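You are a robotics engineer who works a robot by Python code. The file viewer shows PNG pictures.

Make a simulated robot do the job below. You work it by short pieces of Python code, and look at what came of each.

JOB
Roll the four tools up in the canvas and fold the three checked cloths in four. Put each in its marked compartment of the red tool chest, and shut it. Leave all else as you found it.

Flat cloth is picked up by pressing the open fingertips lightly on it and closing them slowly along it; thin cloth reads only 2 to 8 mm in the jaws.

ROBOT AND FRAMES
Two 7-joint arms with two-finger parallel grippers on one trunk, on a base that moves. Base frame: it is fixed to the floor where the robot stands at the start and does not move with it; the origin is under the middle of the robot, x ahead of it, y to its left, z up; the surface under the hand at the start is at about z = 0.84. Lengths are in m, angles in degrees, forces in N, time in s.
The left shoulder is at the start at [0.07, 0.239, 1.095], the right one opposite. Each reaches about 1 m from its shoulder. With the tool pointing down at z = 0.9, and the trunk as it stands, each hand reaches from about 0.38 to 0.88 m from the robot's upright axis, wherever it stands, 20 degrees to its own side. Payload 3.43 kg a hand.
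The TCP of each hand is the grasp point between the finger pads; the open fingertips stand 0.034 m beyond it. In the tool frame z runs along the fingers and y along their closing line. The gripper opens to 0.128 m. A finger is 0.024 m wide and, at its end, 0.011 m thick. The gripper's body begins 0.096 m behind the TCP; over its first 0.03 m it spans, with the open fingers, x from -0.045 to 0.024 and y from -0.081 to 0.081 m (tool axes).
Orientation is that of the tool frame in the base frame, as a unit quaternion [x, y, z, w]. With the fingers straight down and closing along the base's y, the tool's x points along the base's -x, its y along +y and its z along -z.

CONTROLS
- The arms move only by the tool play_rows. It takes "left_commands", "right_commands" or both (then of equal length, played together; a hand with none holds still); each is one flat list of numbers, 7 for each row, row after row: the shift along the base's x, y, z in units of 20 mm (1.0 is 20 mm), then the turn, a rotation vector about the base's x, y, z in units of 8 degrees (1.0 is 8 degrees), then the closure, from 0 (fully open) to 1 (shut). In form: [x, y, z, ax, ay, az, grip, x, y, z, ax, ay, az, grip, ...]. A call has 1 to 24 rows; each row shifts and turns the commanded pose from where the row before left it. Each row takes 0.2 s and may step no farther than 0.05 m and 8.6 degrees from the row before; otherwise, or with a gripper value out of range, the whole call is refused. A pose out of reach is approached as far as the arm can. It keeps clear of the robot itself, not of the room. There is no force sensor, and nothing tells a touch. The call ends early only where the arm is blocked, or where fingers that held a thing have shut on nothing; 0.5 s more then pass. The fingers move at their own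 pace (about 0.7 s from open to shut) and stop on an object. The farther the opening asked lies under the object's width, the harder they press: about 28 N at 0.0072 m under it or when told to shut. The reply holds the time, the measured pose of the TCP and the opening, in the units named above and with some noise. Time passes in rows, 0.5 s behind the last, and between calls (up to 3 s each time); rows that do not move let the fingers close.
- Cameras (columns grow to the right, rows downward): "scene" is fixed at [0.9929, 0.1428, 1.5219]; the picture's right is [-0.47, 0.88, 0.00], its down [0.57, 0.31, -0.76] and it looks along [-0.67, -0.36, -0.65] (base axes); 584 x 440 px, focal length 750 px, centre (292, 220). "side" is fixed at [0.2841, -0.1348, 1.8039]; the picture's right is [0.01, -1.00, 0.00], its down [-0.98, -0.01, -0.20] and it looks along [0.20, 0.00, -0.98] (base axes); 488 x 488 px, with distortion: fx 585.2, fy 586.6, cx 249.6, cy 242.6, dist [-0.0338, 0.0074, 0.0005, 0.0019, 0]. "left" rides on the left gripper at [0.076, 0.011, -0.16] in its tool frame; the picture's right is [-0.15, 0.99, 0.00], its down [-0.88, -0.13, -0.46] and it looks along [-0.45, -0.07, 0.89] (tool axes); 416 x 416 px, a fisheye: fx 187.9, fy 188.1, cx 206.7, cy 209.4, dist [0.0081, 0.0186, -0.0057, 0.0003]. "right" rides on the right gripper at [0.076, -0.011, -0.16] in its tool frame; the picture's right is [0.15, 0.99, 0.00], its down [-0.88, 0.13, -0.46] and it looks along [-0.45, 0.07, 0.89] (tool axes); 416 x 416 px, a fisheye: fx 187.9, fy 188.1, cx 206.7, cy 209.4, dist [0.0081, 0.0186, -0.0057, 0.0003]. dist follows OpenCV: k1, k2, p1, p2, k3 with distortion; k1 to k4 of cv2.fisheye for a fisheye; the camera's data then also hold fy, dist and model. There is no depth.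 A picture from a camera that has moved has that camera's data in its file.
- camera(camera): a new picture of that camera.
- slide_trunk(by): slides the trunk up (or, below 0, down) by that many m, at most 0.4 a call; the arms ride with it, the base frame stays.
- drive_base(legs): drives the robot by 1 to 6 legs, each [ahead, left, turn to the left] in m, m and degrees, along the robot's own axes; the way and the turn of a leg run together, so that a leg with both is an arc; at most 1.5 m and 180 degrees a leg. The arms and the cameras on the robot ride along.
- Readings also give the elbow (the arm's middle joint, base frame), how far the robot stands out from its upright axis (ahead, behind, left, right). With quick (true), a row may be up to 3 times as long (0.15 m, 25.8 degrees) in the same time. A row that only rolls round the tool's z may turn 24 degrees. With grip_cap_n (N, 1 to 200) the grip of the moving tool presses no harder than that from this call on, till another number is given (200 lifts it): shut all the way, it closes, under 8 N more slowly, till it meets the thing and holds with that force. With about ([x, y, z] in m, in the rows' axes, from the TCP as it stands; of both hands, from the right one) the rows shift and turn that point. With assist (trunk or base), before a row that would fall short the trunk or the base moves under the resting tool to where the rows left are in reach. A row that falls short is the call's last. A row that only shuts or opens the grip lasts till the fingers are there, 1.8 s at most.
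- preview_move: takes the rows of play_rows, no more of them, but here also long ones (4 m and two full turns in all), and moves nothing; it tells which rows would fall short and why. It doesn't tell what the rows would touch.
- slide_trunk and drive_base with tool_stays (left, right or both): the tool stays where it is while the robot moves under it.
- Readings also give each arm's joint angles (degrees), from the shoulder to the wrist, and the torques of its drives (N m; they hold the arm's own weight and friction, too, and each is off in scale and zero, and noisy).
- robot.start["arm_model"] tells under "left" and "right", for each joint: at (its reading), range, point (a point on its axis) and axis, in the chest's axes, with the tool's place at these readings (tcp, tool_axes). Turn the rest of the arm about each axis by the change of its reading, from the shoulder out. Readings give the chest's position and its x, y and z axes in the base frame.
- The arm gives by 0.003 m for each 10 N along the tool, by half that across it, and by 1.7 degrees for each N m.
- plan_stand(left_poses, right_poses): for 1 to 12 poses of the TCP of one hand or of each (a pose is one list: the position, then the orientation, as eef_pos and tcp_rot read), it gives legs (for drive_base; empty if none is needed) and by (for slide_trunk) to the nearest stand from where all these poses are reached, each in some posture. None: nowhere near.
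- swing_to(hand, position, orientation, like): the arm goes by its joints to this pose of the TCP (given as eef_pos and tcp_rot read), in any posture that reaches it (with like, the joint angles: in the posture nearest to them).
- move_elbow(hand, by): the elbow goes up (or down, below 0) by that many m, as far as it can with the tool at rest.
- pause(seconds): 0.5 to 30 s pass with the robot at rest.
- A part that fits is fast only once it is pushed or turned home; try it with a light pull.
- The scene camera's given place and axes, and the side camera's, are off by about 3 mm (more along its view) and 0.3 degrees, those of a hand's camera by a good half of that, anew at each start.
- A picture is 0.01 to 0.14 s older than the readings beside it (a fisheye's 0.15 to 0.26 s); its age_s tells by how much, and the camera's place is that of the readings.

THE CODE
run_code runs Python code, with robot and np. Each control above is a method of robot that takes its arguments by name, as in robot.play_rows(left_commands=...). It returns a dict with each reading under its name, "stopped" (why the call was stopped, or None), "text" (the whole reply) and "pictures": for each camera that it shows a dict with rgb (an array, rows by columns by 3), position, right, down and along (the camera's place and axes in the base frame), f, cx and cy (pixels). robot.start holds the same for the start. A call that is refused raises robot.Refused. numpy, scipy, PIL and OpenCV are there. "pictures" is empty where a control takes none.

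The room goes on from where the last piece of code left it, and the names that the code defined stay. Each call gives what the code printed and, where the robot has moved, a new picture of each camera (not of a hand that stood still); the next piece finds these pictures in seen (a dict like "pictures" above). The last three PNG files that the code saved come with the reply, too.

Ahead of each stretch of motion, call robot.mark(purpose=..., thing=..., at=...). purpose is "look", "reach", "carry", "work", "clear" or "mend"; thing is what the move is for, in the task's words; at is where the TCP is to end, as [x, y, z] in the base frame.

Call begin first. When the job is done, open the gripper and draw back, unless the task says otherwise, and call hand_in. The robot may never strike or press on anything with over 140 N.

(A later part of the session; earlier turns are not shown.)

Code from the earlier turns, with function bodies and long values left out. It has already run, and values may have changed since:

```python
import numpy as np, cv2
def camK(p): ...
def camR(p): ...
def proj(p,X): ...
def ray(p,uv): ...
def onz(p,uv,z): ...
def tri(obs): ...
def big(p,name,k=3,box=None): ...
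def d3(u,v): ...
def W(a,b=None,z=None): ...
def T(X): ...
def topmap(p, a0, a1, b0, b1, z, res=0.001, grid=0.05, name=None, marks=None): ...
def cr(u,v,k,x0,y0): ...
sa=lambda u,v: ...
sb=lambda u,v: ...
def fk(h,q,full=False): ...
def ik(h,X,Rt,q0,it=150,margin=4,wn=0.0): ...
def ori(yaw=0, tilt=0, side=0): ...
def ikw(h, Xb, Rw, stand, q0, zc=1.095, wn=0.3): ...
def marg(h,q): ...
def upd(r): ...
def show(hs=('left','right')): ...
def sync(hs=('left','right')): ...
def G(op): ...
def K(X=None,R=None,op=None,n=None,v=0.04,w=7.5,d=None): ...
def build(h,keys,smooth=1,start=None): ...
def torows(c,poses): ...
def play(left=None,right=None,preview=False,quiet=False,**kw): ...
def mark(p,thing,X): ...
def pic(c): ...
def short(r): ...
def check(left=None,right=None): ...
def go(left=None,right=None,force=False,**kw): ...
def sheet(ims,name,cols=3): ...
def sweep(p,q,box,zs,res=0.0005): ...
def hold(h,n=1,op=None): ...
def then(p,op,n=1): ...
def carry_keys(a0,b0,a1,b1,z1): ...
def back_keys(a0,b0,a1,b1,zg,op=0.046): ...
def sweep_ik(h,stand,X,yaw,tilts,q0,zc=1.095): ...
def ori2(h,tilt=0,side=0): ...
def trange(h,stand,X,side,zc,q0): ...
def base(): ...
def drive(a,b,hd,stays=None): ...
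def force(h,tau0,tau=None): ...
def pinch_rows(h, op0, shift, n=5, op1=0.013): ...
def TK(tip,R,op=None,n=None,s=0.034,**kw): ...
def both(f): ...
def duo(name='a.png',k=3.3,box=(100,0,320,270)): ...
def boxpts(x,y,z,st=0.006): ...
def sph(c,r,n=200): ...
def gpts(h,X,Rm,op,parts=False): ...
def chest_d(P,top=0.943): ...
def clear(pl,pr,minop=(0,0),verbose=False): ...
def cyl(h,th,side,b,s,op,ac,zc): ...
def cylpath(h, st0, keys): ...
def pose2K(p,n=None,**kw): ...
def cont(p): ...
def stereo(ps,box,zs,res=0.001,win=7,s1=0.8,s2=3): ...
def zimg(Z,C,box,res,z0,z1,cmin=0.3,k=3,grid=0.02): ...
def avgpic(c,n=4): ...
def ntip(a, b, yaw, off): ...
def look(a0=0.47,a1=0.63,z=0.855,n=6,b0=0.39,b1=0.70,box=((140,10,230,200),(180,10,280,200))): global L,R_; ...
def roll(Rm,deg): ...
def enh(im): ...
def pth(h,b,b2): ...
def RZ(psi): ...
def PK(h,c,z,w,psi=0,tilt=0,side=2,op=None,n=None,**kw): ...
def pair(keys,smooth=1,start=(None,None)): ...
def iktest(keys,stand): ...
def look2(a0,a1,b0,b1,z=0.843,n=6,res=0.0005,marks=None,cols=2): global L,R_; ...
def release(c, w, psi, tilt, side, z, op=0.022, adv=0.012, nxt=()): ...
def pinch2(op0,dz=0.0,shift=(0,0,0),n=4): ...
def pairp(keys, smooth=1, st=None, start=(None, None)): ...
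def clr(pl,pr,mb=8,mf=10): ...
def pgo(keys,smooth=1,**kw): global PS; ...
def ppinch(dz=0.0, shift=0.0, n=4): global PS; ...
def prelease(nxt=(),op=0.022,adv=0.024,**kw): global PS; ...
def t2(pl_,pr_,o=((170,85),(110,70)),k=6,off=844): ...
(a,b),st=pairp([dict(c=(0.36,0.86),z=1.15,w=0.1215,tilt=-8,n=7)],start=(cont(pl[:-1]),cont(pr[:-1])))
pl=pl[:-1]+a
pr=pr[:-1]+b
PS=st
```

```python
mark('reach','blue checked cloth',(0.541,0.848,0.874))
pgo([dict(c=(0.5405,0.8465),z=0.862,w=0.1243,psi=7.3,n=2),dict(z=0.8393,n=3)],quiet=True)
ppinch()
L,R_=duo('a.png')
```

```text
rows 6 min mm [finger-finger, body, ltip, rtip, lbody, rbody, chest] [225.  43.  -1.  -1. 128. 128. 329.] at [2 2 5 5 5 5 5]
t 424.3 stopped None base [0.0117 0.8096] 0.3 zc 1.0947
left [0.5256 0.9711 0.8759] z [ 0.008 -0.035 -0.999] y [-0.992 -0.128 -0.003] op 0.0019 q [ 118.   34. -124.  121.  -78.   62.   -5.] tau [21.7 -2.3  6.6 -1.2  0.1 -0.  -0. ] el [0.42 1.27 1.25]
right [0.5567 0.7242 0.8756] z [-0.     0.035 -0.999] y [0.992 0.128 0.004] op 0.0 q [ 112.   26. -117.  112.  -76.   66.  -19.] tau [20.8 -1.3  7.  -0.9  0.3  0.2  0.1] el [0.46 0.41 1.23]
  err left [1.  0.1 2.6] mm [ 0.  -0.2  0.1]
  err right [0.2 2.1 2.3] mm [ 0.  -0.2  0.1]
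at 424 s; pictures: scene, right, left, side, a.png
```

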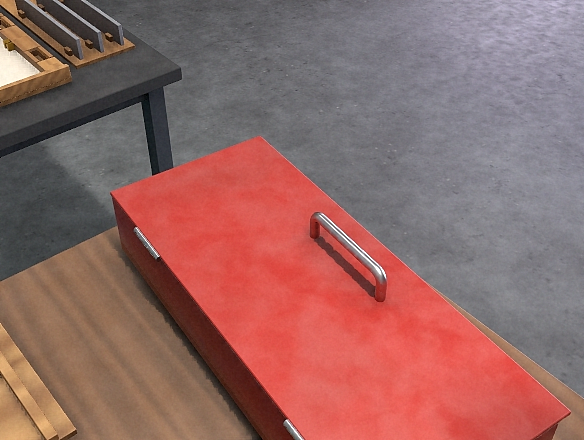

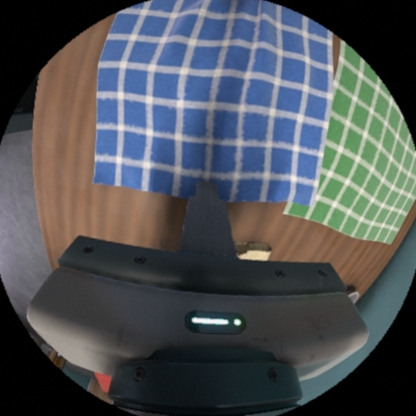

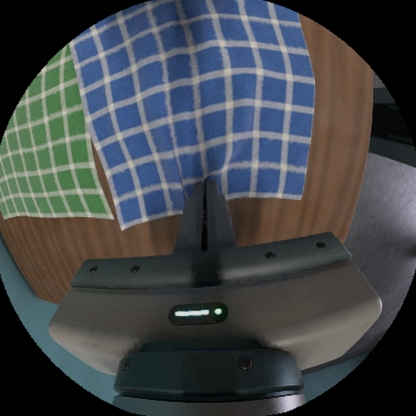

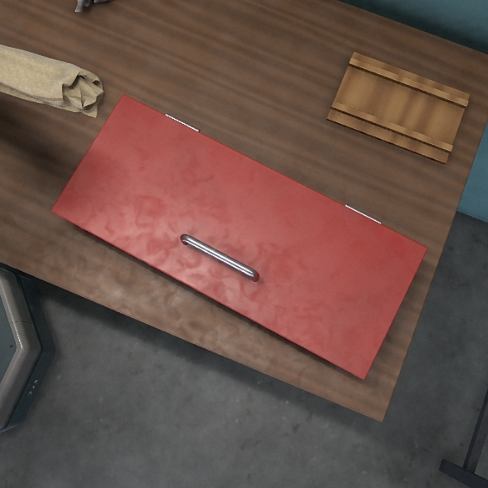

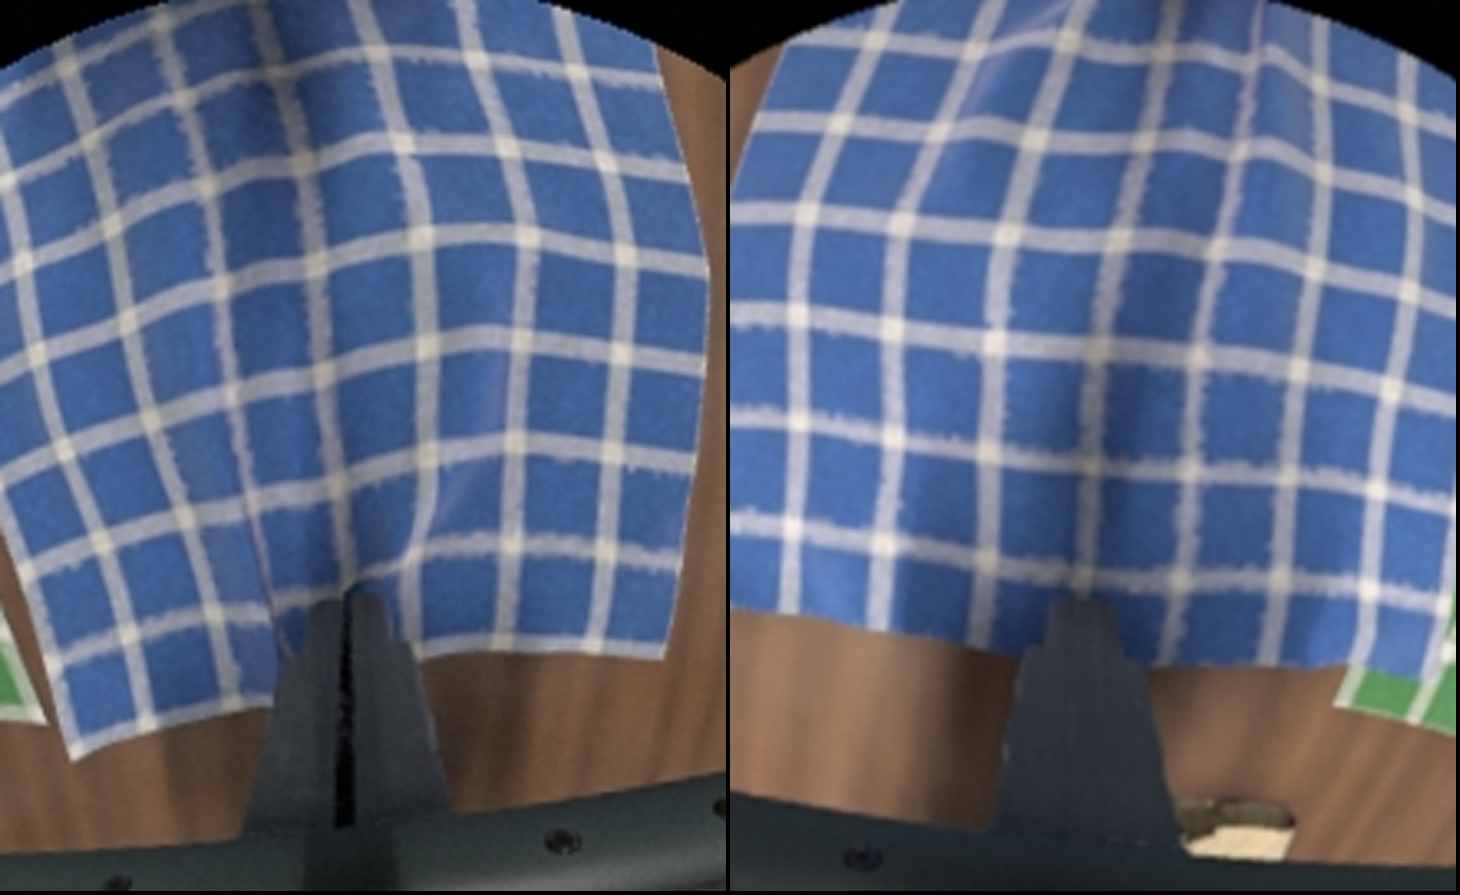

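```python
mark('mend','blue checked cloth',(0.557,0.724,0.874))
pr=build('right',[K(d=(0,0,0.007),n=1),K(op=0.046,n=2),K(d=(0,0,-0.007),n=2),K(n=1)],smooth=0)
go(None,pr,quiet=True)
go(None,pinch_rows('right',0.046,(0,0,0),n=8))
L,R_=duo('a.png')
```

```text
t 430.2 stopped None base [0.0116 0.8097] 0.3 zc 1.0946
right [0.5569 0.7244 0.8755] z [-0.004  0.033 -0.999] y [0.992 0.128 0.   ] op 0.0025 q [ 112.   26. -116.  112.  -76.   66.  -19.] tau [22.1 -2.2  7.2 -0.9  0.4  0.1 -0. ] el [0.46 0.41 1.23]
  err right [0.5 2.3 2.2] mm [-0.1 -0.   0.1]
at 430 s; pictures: scene, side, a.png
```

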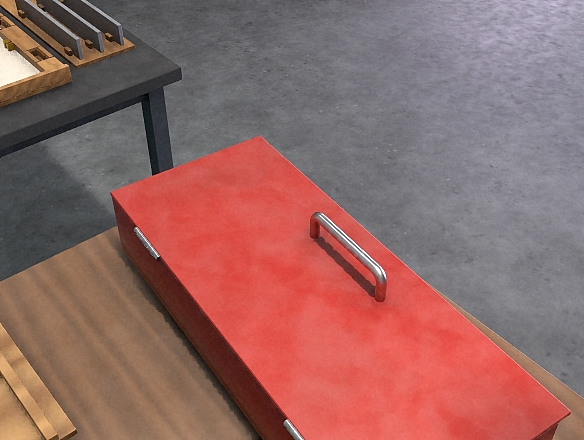

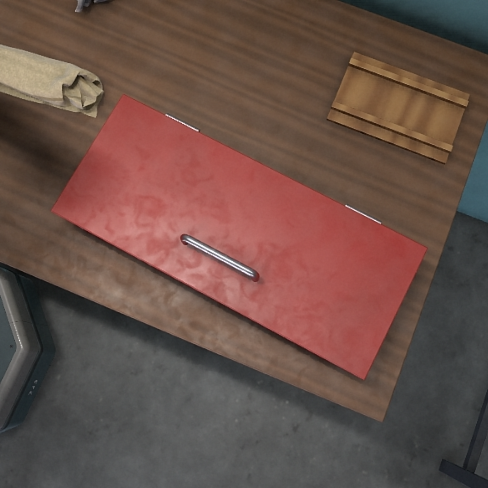

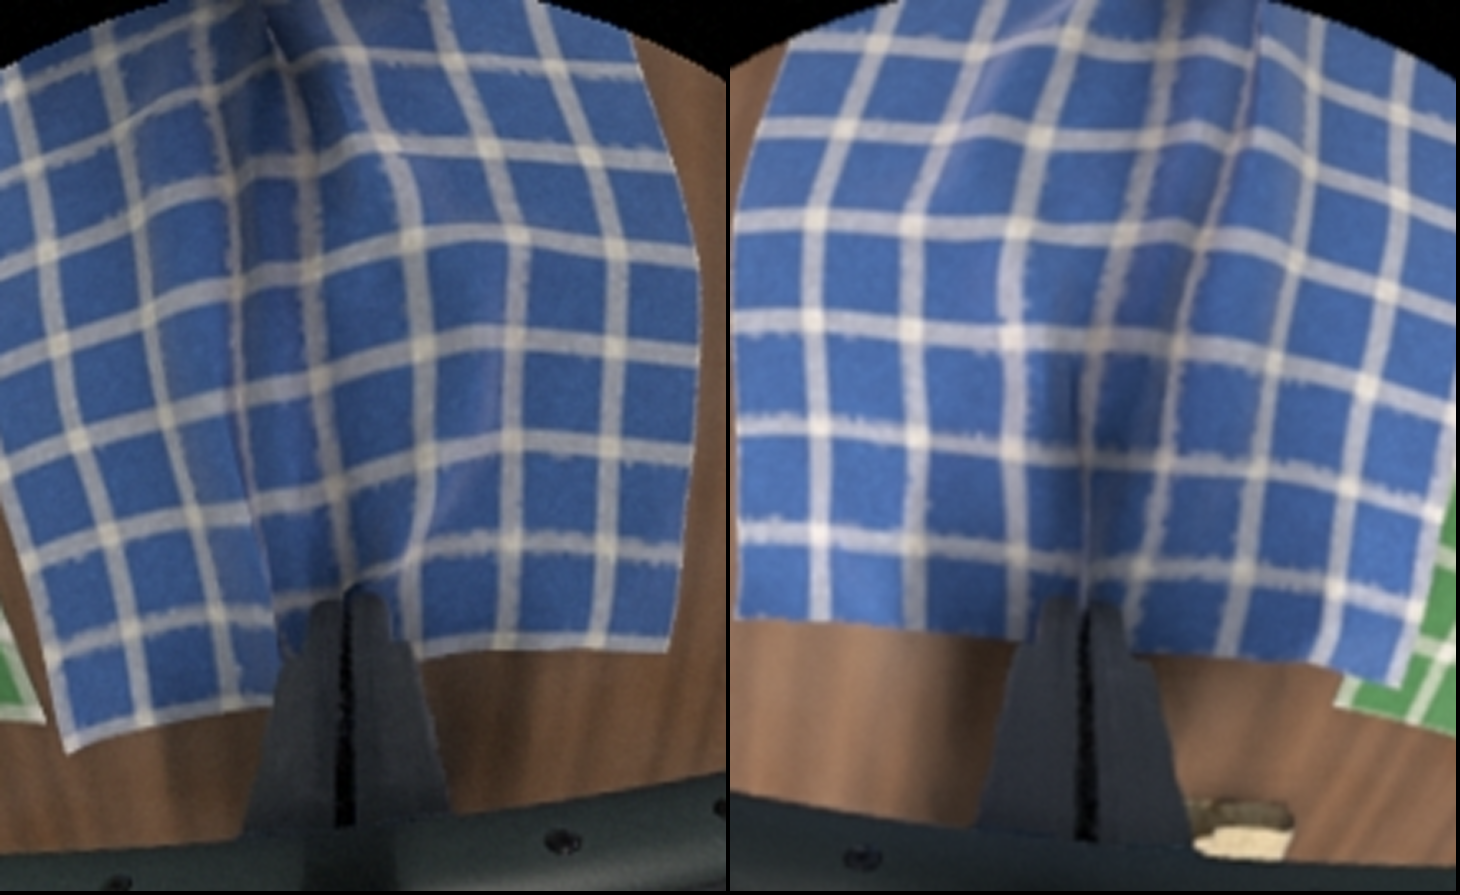

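```python
mark('work','blue checked cloth, first fold',(0.60,0.88,0.886))
pgo([dict(c=(0.52,0.85),z=0.91,psi=5,n=3),dict(c=(0.435,0.875),z=0.995,psi=0,tilt=-6,n=5),dict(c=(0.428,0.88),tilt=-8,n=2),dict(c=(0.458,0.88),z=0.97,tilt=-12,n=2),dict(c=(0.598,0.88),z=0.855,tilt=-25,n=7)])
look2(0.42,0.68,0.71,1.05,cols=1)
```

```text
rows 20 min mm [finger-finger, body, ltip, rtip, lbody, rbody, chest] [225.  43.  10.  10. 100. 100. 331.] at [ 3  3 19 19 19 19  0]
t 434.7 stopped None base [0.0116 0.8097] 0.3 zc 1.0947
left [0.6123 1.0063 0.8868] z [-0.417 -0.037 -0.908] y [-0.909 -0.002  0.417] op 0.0019 q [ 108.   28. -119.   82.  -52.   88.  -46.] tau [29.5 -0.9  8.5 -2.   0.1  0.1 -0.2] el [0.46 1.23 1.2 ]
right [0.6125 0.7564 0.887 ] z [-0.418  0.033 -0.908] y [ 0.908  0.004 -0.418] op 0.0025 q [ 103.   15. -111.   76.  -52.   89.  -36.] tau [27.9 -0.8  8.1 -1.9  0.5  0.4 -0. ] el [0.5  0.49 1.18]
  err left [-0.   0.8  1. ] mm [-0.  -0.3  0.1]
  err right [0.2 1.9 1.2] mm [ 0.  -0.3  0.2]
at 435 s; pictures: scene, right, left, side, a.png
```

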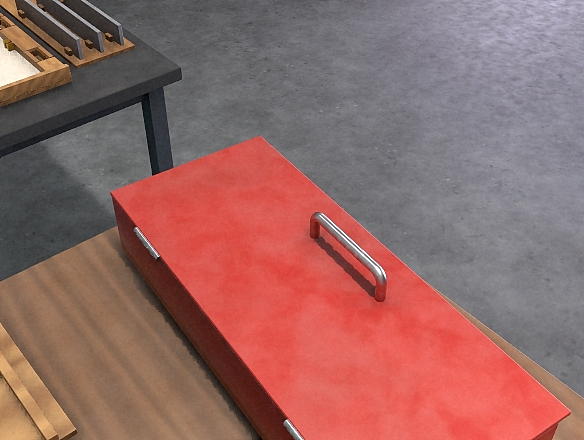

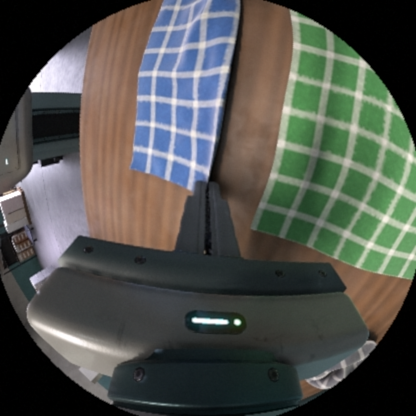

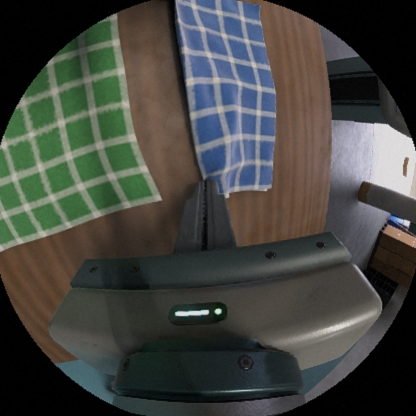

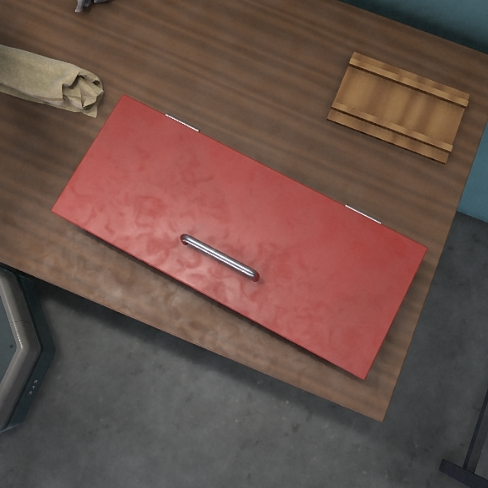

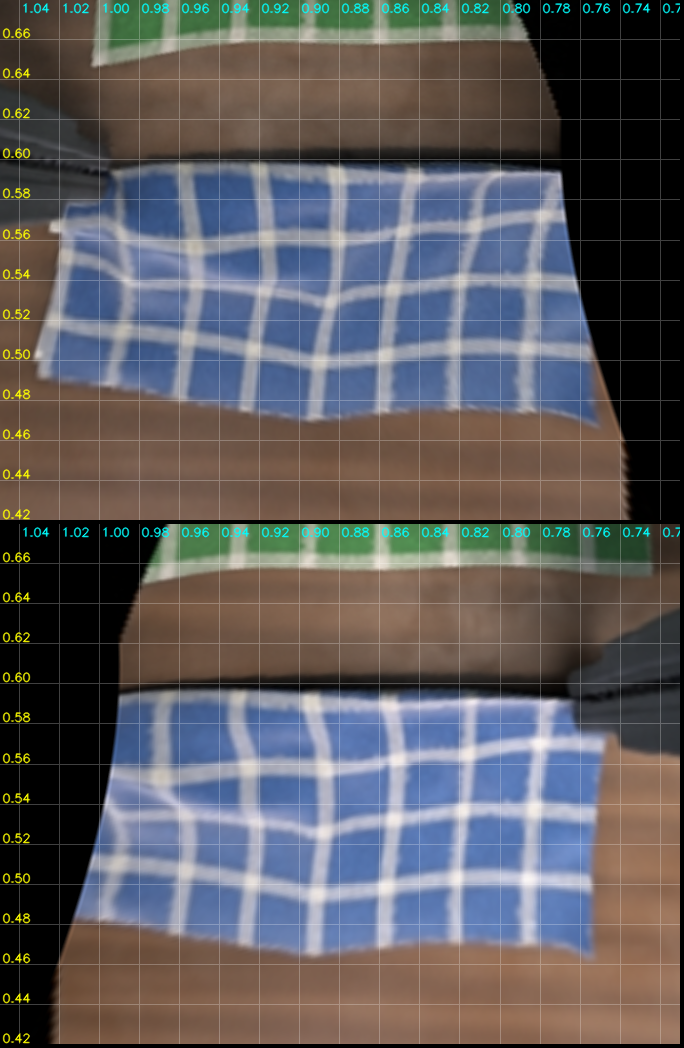

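```python
mark('reach','blue checked cloth',(0.545,0.885,0.93))
prelease([dict(c=(0.57,0.882),z=0.915,w=0.09,psi=-35,tilt=-8,side=12,op=0.04,n=5),dict(c=(0.54,0.887),z=0.90,w=0.052,psi=-90,tilt=0,side=19.5,op=0.05,n=8)])
look2(0.43,0.66,0.72,1.06,cols=1)
```

```text
rows 20 min mm [finger-finger, body, ltip, rtip, lbody, rbody, chest] [ 81.  32.   5.   5. 100. 100. 373.] at [19 19  2  2  0  0  0]
t 440.4 stopped None base [0.0116 0.8097] 0.3 zc 1.0948
left [0.6041 0.888  0.9326] z [-0.333 -0.    -0.943] y [ 0.002  1.    -0.001] op 0.0502 q [ 103.   20. -102.   83.  -60.   94. -119.] tau [30.8  0.5  9.9 -1.6  0.4 -0.1 -0. ] el [0.49 1.17 1.18]
right [0.4768 0.8894 0.9333] z [ 0.328 -0.002 -0.945] y [ 0.004 -1.     0.003] op 0.0485 q [ 140.   -8. -126.  120.  -76.   42.  112.] tau [17.3  7.7  3.8 -4.  -0.2  0.2 -0. ] el [0.37 0.66 1.41]
  err left [0.8 1.  0.6] mm [-0.  -0.  -0.1]
  err right [0.1 2.4 1.3] mm [-0.2  0.3  0.2]
at 440 s; pictures: scene, right, left, side, a.png
```

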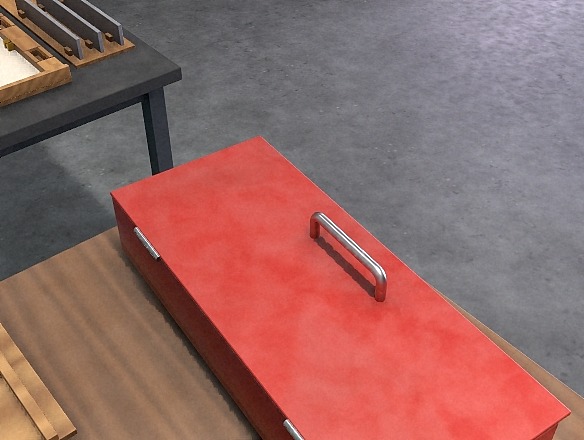

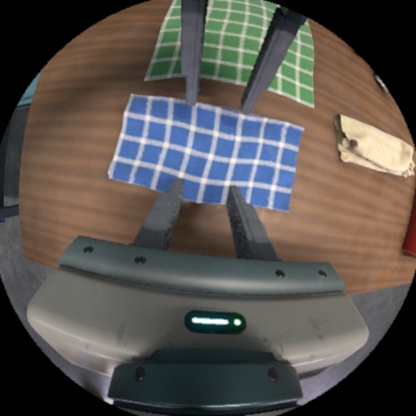

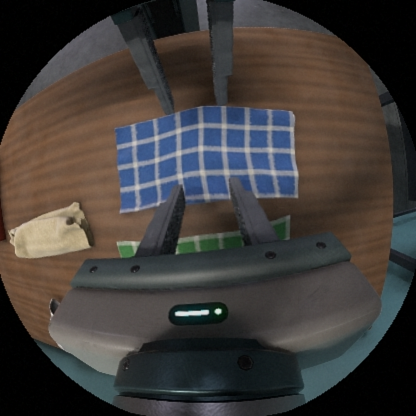

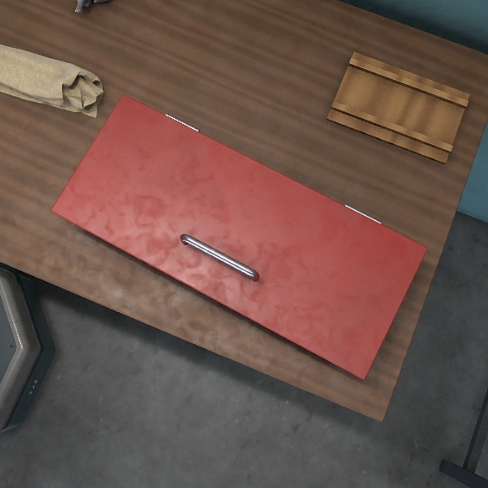

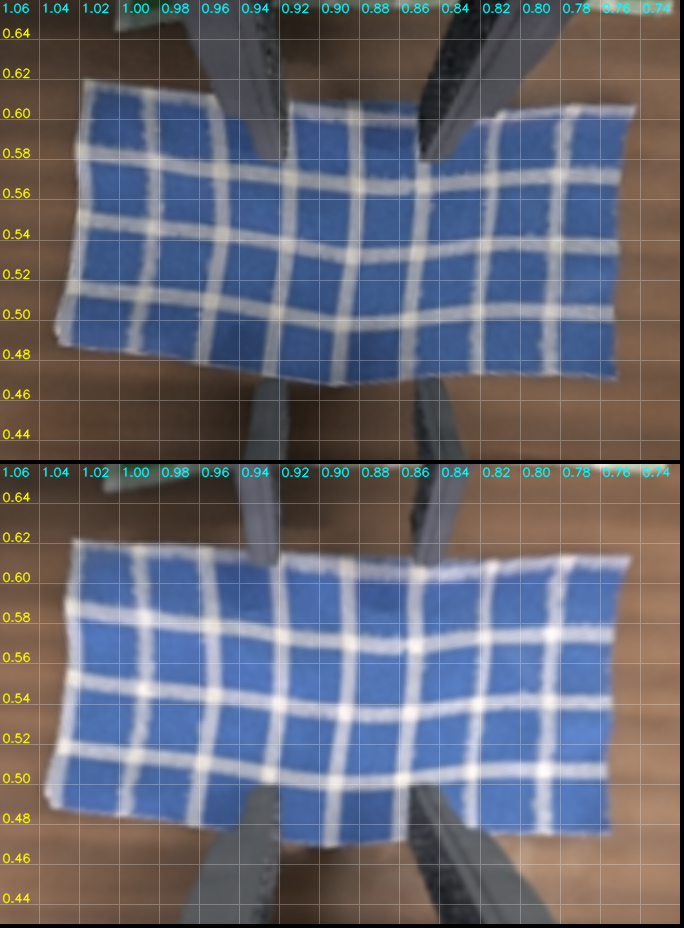

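```python
mark('reach','blue checked cloth',(0.546,0.889,0.877))
pgo([dict(c=(0.546,0.8885),z=0.862,w=0.043,side=20,psi=-87.2,op=0.059,n=3),dict(z=0.8437,n=3)])
ppinch(n=9)
L,R_=duo('a.png')
```

```text
rows 7 min mm [finger-finger, body, ltip, rtip, lbody, rbody, chest] [ 63.  19.  -0.  -0. 110. 110. 454.] at [4 3 6 6 6 6 6]
t 442.2 stopped None base [0.0116 0.8097] 0.3 zc 1.0948
left [0.6013 0.8926 0.878 ] z [-0.342 -0.015 -0.94 ] y [-0.049  0.999  0.002] op 0.0593 q [  99.   20. -104.   84.  -63.   90. -117.] tau [28.4  0.6  8.  -1.4  0.1 -0.2 -0.1] el [0.49 1.17 1.15]
right [0.4909 0.8883 0.8782] z [ 0.341  0.017 -0.94 ] y [ 0.051 -0.999  0.001] op 0.0595 q [ 131.   -8. -127.  120.  -91.   45.  119.] tau [17.6  4.8  3.7 -2.3  0.1  0.2  0.1] el [0.42 0.66 1.36]
  err left [0.7 1.5 2.4] mm [0.1 0.  0. ]
  err right [-0.5  2.4  2.6] mm [-0.   0.   0.1]
t 449.8 stopped None base [0.0116 0.8097] 0.3 zc 1.0941
left [0.6013 0.8922 0.8779] z [-0.341 -0.018 -0.94 ] y [-0.048  0.999 -0.002] op 0.0044 q [ 100.   20. -104.   84.  -62.   89. -117.] tau [29.8  1.   9.1 -2.  -0.2 -0.2 -0.1] el [0.49 1.17 1.16]
right [0.4916 0.8886 0.8784] z [ 0.344  0.014 -0.939] y [ 0.053 -0.999  0.004] op 0.0072 q [ 131.   -8. -127.  120.  -91.   45.  118.] tau [17.3  4.6  4.2 -1.3  0.6 -0.  -0. ] el [0.42 0.66 1.36]
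  err left [0.7 1.  2.3] mm [-0.1 -0.1 -0.1]
  err right [0.2 2.7 2.8] mm [-0.2 -0.1  0.2]
at 450 s; pictures: scene, right, left, side, a.png
```

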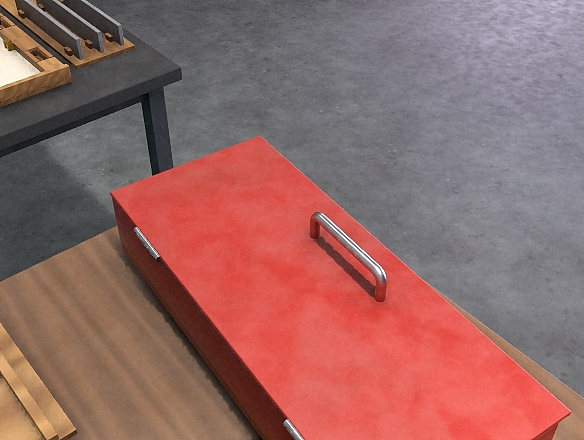

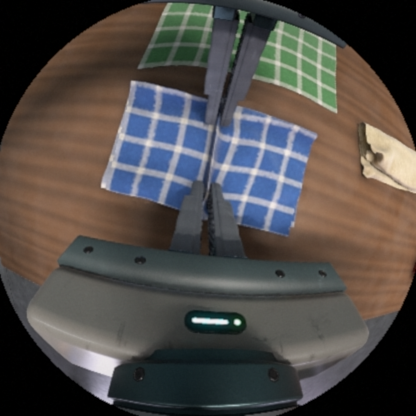

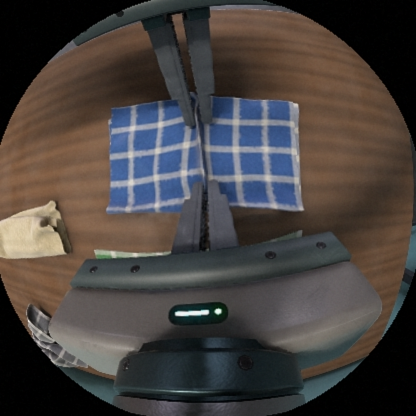

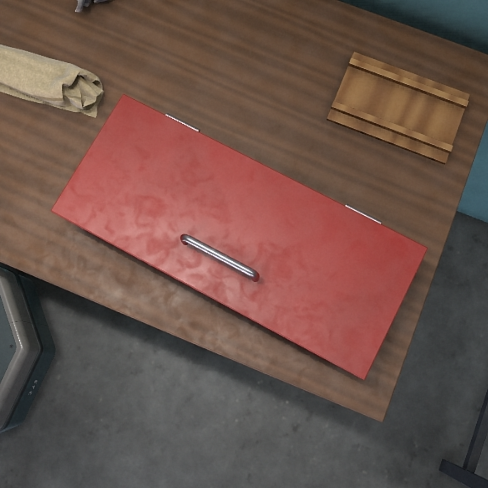

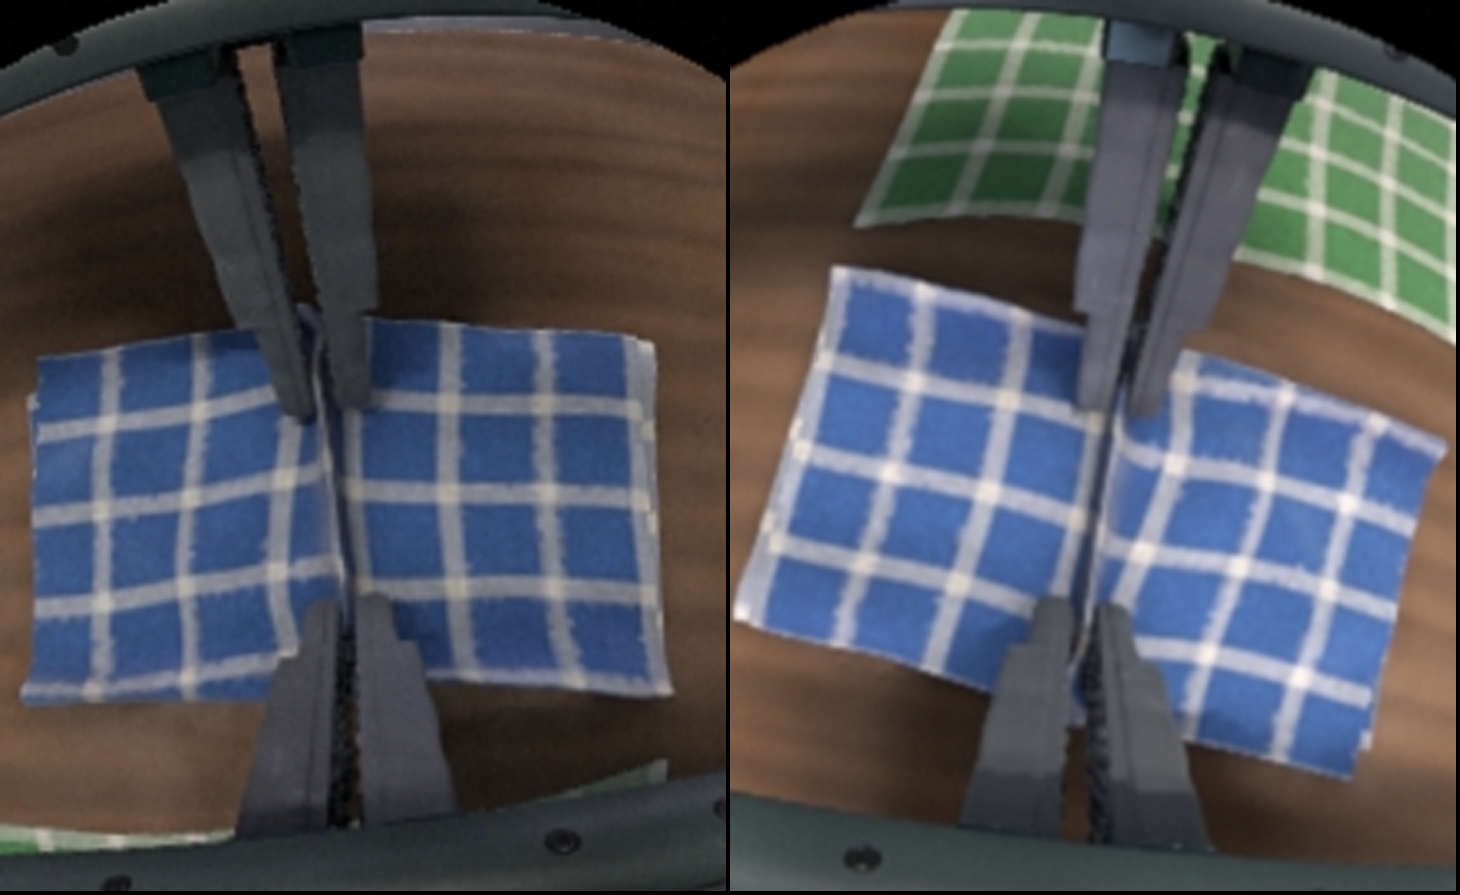

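```python
mark('work','blue checked cloth, second fold',(0.53,0.53,0.886))
pgo([dict(z=0.85,n=2),dict(z=0.90,n=3)])
L,R_=duo('a.png')
```

```text
rows 6 min mm [finger-finger, body, ltip, rtip, lbody, rbody, chest] [ 63.  19.   1.   1. 112. 112. 454.] at [0 0 0 0 0 0 0]
t 451.9 stopped None base [0.0116 0.8097] 0.3 zc 1.0949
left [0.6013 0.8922 0.9332] z [-0.341 -0.019 -0.94 ] y [-0.05   0.999 -0.002] op 0.0042 q [ 103.   21. -102.   84.  -59.   93. -116.] tau [31.1  0.8  9.8 -1.4  0.  -0.  -0. ] el [0.49 1.18 1.18]
right [0.4915 0.888  0.933 ] z [ 0.34   0.013 -0.94 ] y [ 0.052 -0.999  0.005] op 0.0042 q [ 135.   -4. -123.  119.  -82.   48.  110.] tau [19.2  5.6  5.4 -2.8  0.   0.2  0. ] el [0.4  0.63 1.38]
  err left [0.7 1.  1.3] mm [-0.1 -0.   0. ]
  err right [0.  2.1 1.1] mm [-0.3  0.1  0.2]
at 452 s; pictures: scene, right, left, side, a.png
```

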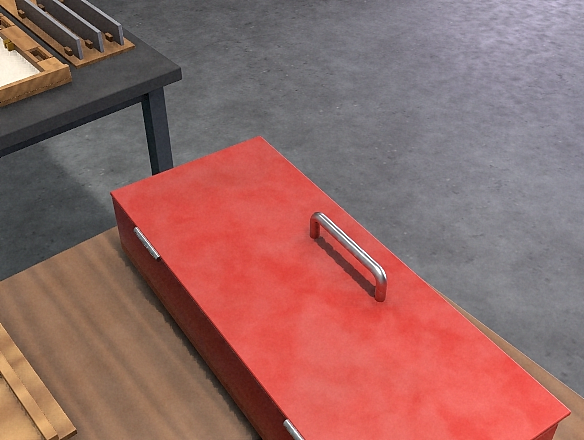

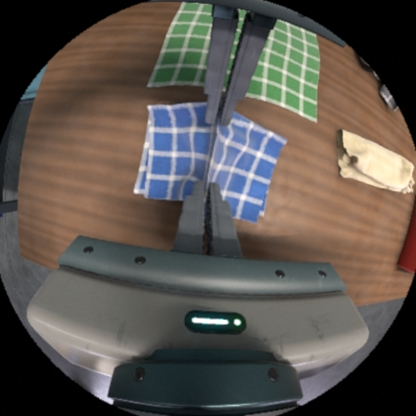

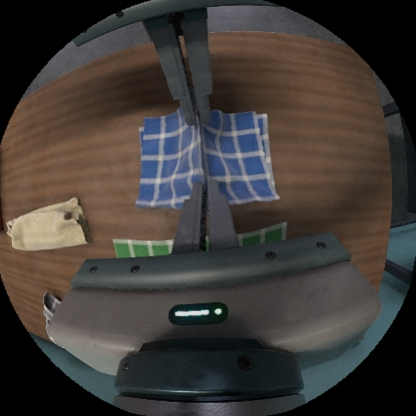

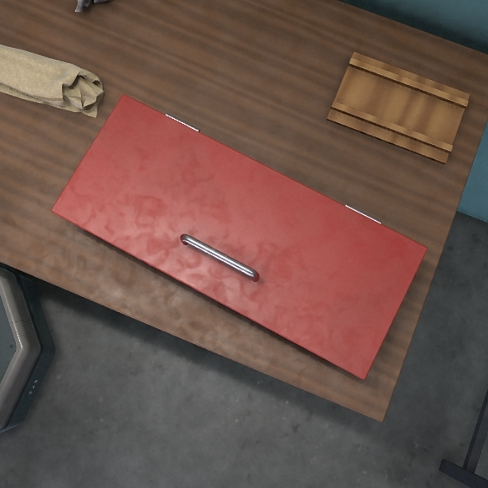

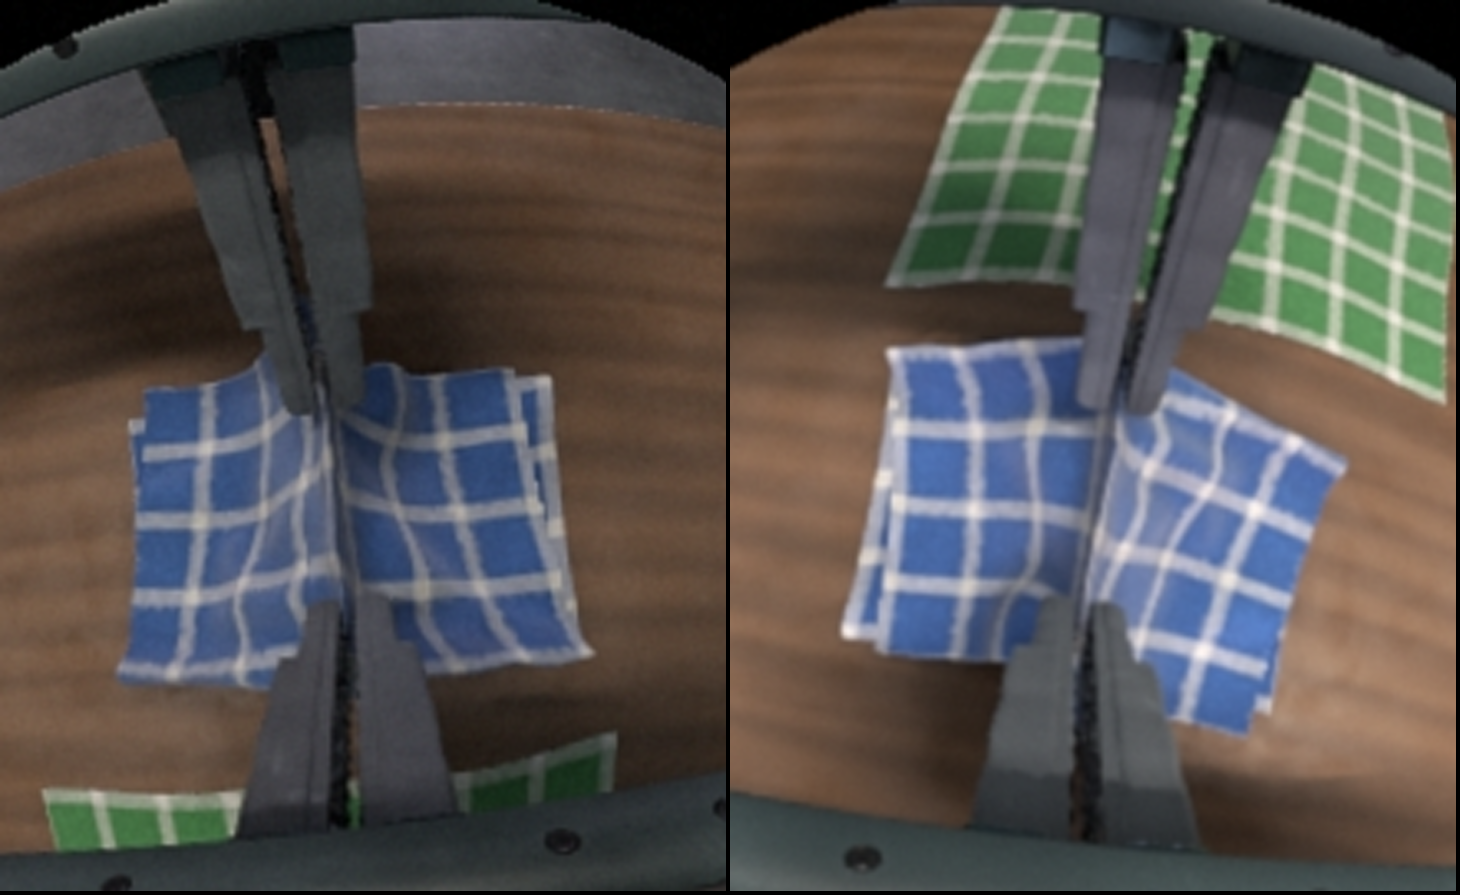

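```python
import inspect
s=open('lib.py').read(); i=s.find('def base():'); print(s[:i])
a=pic('scene'); b=pic('side'); l=pic('left'); r=pic('right')
sheet([a['rgb'],b['rgb'],l['rgb'],r['rgb']],'a.png',2)
```

```text
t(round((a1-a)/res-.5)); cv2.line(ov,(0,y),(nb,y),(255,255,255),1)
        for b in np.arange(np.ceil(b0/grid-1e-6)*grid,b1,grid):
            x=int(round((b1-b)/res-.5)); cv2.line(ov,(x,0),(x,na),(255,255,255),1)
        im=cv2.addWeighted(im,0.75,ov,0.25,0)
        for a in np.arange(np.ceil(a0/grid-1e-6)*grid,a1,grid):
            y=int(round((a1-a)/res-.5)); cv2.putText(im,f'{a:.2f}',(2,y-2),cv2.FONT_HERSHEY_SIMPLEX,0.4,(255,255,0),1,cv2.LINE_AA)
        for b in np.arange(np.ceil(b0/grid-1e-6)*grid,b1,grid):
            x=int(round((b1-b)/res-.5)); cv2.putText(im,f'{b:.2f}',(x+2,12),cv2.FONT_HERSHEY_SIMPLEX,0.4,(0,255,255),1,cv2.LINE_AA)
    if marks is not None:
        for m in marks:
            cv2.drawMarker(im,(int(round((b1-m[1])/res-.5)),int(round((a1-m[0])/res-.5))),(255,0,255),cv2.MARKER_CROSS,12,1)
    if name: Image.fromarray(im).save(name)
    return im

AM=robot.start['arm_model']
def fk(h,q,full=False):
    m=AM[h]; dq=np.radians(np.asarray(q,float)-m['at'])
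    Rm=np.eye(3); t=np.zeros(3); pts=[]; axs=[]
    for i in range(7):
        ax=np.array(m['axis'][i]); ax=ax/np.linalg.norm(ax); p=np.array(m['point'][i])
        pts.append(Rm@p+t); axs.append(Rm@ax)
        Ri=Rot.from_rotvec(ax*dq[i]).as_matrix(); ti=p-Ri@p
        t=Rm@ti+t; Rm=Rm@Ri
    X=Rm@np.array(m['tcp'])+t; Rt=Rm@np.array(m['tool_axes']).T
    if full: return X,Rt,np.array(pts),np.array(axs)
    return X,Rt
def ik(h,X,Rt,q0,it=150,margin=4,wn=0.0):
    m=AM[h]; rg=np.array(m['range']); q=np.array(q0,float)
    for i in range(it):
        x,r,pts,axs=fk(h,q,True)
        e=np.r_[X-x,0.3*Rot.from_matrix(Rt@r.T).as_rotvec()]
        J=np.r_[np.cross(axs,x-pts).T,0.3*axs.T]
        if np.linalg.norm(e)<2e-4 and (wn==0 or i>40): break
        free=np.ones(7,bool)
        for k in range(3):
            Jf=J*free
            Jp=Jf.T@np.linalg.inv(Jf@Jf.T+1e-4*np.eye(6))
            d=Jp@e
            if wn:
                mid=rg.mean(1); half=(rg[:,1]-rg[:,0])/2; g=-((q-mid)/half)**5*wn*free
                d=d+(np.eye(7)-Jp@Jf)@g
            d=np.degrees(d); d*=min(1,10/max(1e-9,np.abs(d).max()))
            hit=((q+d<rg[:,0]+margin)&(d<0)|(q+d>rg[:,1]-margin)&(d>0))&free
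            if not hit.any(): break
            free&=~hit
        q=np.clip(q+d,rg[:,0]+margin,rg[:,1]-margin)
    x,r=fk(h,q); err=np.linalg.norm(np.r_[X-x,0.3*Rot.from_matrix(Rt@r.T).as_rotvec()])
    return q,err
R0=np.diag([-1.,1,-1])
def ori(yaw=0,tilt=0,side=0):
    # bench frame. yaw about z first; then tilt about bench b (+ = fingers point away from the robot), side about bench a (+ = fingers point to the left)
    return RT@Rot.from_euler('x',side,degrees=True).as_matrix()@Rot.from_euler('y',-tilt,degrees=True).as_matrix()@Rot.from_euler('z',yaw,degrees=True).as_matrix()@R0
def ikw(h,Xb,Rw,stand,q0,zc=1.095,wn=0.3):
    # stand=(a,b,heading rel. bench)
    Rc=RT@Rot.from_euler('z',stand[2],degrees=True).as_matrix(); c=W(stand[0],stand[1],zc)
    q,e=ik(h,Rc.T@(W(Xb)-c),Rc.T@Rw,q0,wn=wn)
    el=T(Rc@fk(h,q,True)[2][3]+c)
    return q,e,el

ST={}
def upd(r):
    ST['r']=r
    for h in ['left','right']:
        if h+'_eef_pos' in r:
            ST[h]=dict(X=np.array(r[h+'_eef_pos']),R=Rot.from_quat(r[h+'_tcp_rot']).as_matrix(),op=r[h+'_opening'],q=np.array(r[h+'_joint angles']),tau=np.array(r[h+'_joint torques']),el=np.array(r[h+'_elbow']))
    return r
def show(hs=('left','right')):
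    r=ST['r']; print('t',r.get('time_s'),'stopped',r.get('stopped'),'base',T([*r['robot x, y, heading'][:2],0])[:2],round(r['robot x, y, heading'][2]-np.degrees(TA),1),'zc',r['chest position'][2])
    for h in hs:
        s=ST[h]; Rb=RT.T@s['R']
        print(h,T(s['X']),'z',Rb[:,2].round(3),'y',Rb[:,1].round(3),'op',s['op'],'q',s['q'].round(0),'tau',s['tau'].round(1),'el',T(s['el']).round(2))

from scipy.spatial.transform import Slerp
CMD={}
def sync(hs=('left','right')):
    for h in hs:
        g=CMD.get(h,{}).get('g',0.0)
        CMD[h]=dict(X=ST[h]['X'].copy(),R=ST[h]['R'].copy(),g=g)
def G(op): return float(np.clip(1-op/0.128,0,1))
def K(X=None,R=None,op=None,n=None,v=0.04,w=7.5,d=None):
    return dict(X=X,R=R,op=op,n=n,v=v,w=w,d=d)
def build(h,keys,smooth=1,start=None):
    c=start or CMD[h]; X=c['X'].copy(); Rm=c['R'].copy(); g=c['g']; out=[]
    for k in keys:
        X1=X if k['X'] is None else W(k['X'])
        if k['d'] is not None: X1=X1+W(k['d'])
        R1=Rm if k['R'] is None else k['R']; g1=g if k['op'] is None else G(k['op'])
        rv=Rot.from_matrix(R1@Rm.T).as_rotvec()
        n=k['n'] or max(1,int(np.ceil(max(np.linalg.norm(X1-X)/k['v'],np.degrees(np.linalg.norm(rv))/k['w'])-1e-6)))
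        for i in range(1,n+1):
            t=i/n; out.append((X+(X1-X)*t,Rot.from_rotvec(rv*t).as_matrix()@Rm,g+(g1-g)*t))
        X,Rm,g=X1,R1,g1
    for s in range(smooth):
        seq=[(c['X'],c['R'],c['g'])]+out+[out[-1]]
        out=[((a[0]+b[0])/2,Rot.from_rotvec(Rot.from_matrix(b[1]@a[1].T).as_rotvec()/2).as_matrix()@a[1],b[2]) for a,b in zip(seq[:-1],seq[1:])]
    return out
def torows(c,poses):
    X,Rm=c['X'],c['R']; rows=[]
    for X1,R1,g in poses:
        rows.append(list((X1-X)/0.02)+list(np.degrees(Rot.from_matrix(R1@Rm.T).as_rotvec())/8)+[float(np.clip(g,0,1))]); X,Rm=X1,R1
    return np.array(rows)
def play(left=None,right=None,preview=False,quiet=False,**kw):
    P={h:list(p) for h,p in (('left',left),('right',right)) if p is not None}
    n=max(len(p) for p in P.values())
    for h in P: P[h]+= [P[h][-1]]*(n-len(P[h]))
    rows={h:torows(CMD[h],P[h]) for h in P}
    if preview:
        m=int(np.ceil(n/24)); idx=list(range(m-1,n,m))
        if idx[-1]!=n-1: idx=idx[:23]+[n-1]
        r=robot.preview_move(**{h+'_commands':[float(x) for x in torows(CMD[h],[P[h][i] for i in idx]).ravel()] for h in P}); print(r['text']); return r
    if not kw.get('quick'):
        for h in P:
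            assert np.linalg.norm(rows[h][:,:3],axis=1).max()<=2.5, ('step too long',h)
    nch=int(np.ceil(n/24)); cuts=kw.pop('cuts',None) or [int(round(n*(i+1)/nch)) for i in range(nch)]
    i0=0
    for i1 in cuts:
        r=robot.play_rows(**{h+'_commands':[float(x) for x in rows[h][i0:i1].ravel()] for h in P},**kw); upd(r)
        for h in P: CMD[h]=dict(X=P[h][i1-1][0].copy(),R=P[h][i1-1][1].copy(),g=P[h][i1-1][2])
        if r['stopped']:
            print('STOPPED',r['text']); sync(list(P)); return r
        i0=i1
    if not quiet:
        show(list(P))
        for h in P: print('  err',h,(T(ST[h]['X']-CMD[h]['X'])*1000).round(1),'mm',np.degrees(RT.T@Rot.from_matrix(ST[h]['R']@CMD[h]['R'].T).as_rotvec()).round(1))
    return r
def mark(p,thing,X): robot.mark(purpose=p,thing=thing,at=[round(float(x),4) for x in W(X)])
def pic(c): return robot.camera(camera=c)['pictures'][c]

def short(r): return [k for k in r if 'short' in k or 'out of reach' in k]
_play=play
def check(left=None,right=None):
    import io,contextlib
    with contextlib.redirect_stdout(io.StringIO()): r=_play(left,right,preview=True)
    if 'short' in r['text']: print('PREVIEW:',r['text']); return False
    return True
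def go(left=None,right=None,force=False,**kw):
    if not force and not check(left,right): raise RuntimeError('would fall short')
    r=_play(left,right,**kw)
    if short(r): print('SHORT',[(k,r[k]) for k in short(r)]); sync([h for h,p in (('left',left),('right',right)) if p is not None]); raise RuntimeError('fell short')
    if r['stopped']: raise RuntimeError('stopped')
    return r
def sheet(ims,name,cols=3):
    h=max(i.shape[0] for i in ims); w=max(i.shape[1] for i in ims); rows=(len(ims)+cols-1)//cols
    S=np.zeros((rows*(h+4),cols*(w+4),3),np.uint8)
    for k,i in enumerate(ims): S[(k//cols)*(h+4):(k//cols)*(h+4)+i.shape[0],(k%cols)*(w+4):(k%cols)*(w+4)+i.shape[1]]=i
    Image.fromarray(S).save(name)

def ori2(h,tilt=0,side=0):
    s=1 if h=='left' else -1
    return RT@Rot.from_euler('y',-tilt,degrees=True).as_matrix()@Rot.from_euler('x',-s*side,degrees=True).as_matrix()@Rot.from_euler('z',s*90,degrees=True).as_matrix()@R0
at 452 s; pictures: a.png
```

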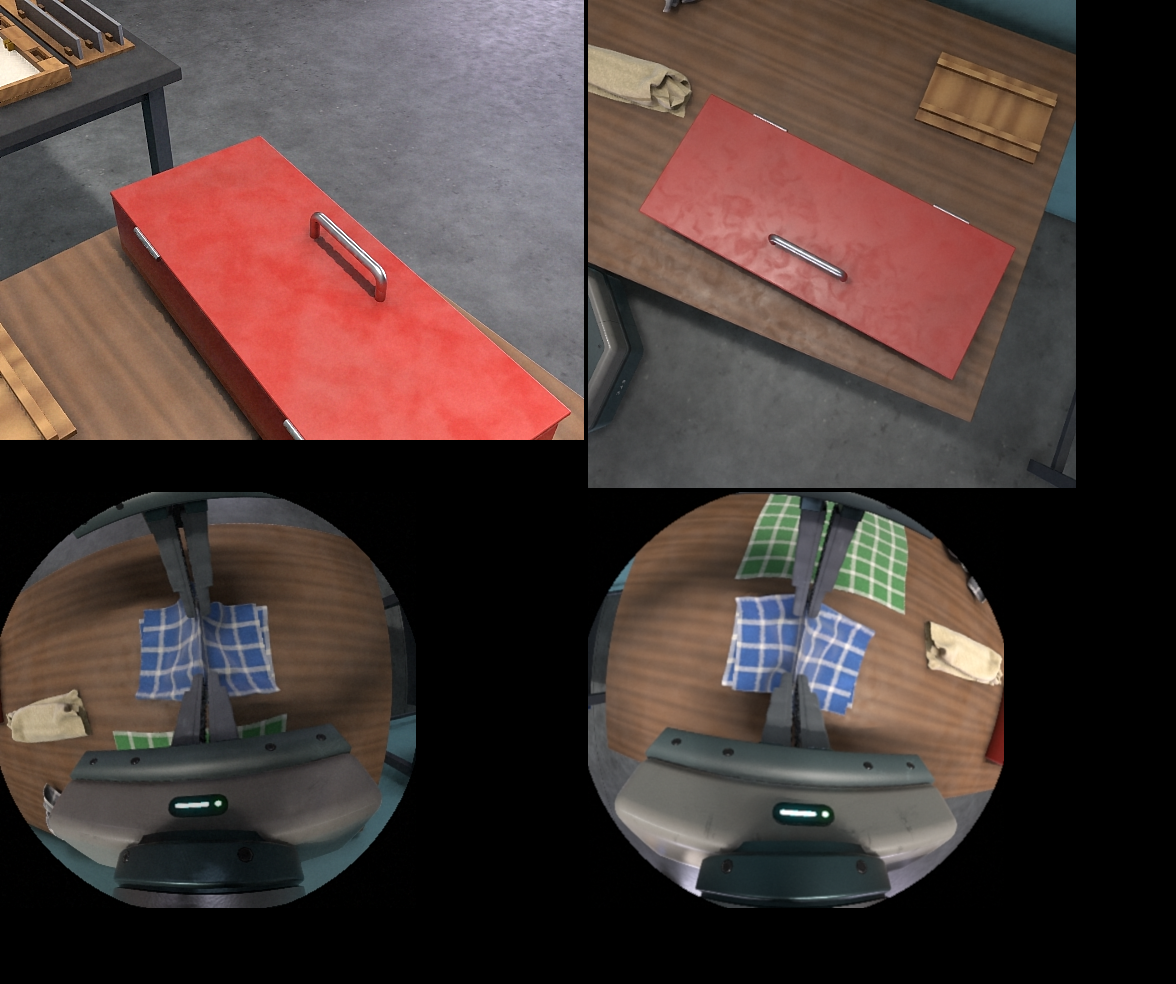

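```python
mark('work','blue checked cloth',(0.518,0.53,0.89))
pgo([dict(c=(0.56,0.84),z=0.982,psi=-72,n=4),dict(c=(0.50,0.70),psi=-35,tilt=-5,n=6),dict(c=(0.38,0.54),psi=0,tilt=-14,n=7),dict(c=(0.372,0.53),n=2),dict(c=(0.394,0.53),z=0.961,tilt=-16,n=2),dict(c=(0.518,0.53),z=0.86,tilt=-25,n=7)],cuts=[19,29])
duo('b.png')
look2(0.32,0.62,0.40,0.68,z=0.846)
```

```text
rows 29 min mm [finger-finger, body, ltip, rtip, lbody, rbody, chest] [63. 18. 12. 12. 91. 91. 60.] at [ 9  9 28 28 28 28 28]
t 459.5 stopped None base [0.0116 0.8097] 0.3 zc 1.0952
left [0.5318 0.5862 0.89  ] z [-0.401 -0.339 -0.851] y [-0.905  0.004  0.425] op 0.004 q [ 104.   -7. -112.   72.  -36.   63.  -26.] tau [29.2  4.8  8.2 -3.2  0.4 -0.1  0. ] el [0.5  0.97 1.18]
right [0.5311 0.4782 0.8901] z [-0.397  0.337 -0.853] y [ 0.907  0.004 -0.421] op 0.004 q [ 111.   56. -122.   96.  -49.   84.  -56.] tau [20.1 -5.8  9.  -1.   0.5  0.4 -0. ] el [0.34 0.24 1.18]
  err left [0.3 1.6 1. ] mm [ 0.   0.2 -0.3]
  err right [-0.4  2.8  1.1] mm [-0.2 -0.1  0.3]
at 460 s; pictures: scene, right, left, side, b.png, a.png
```

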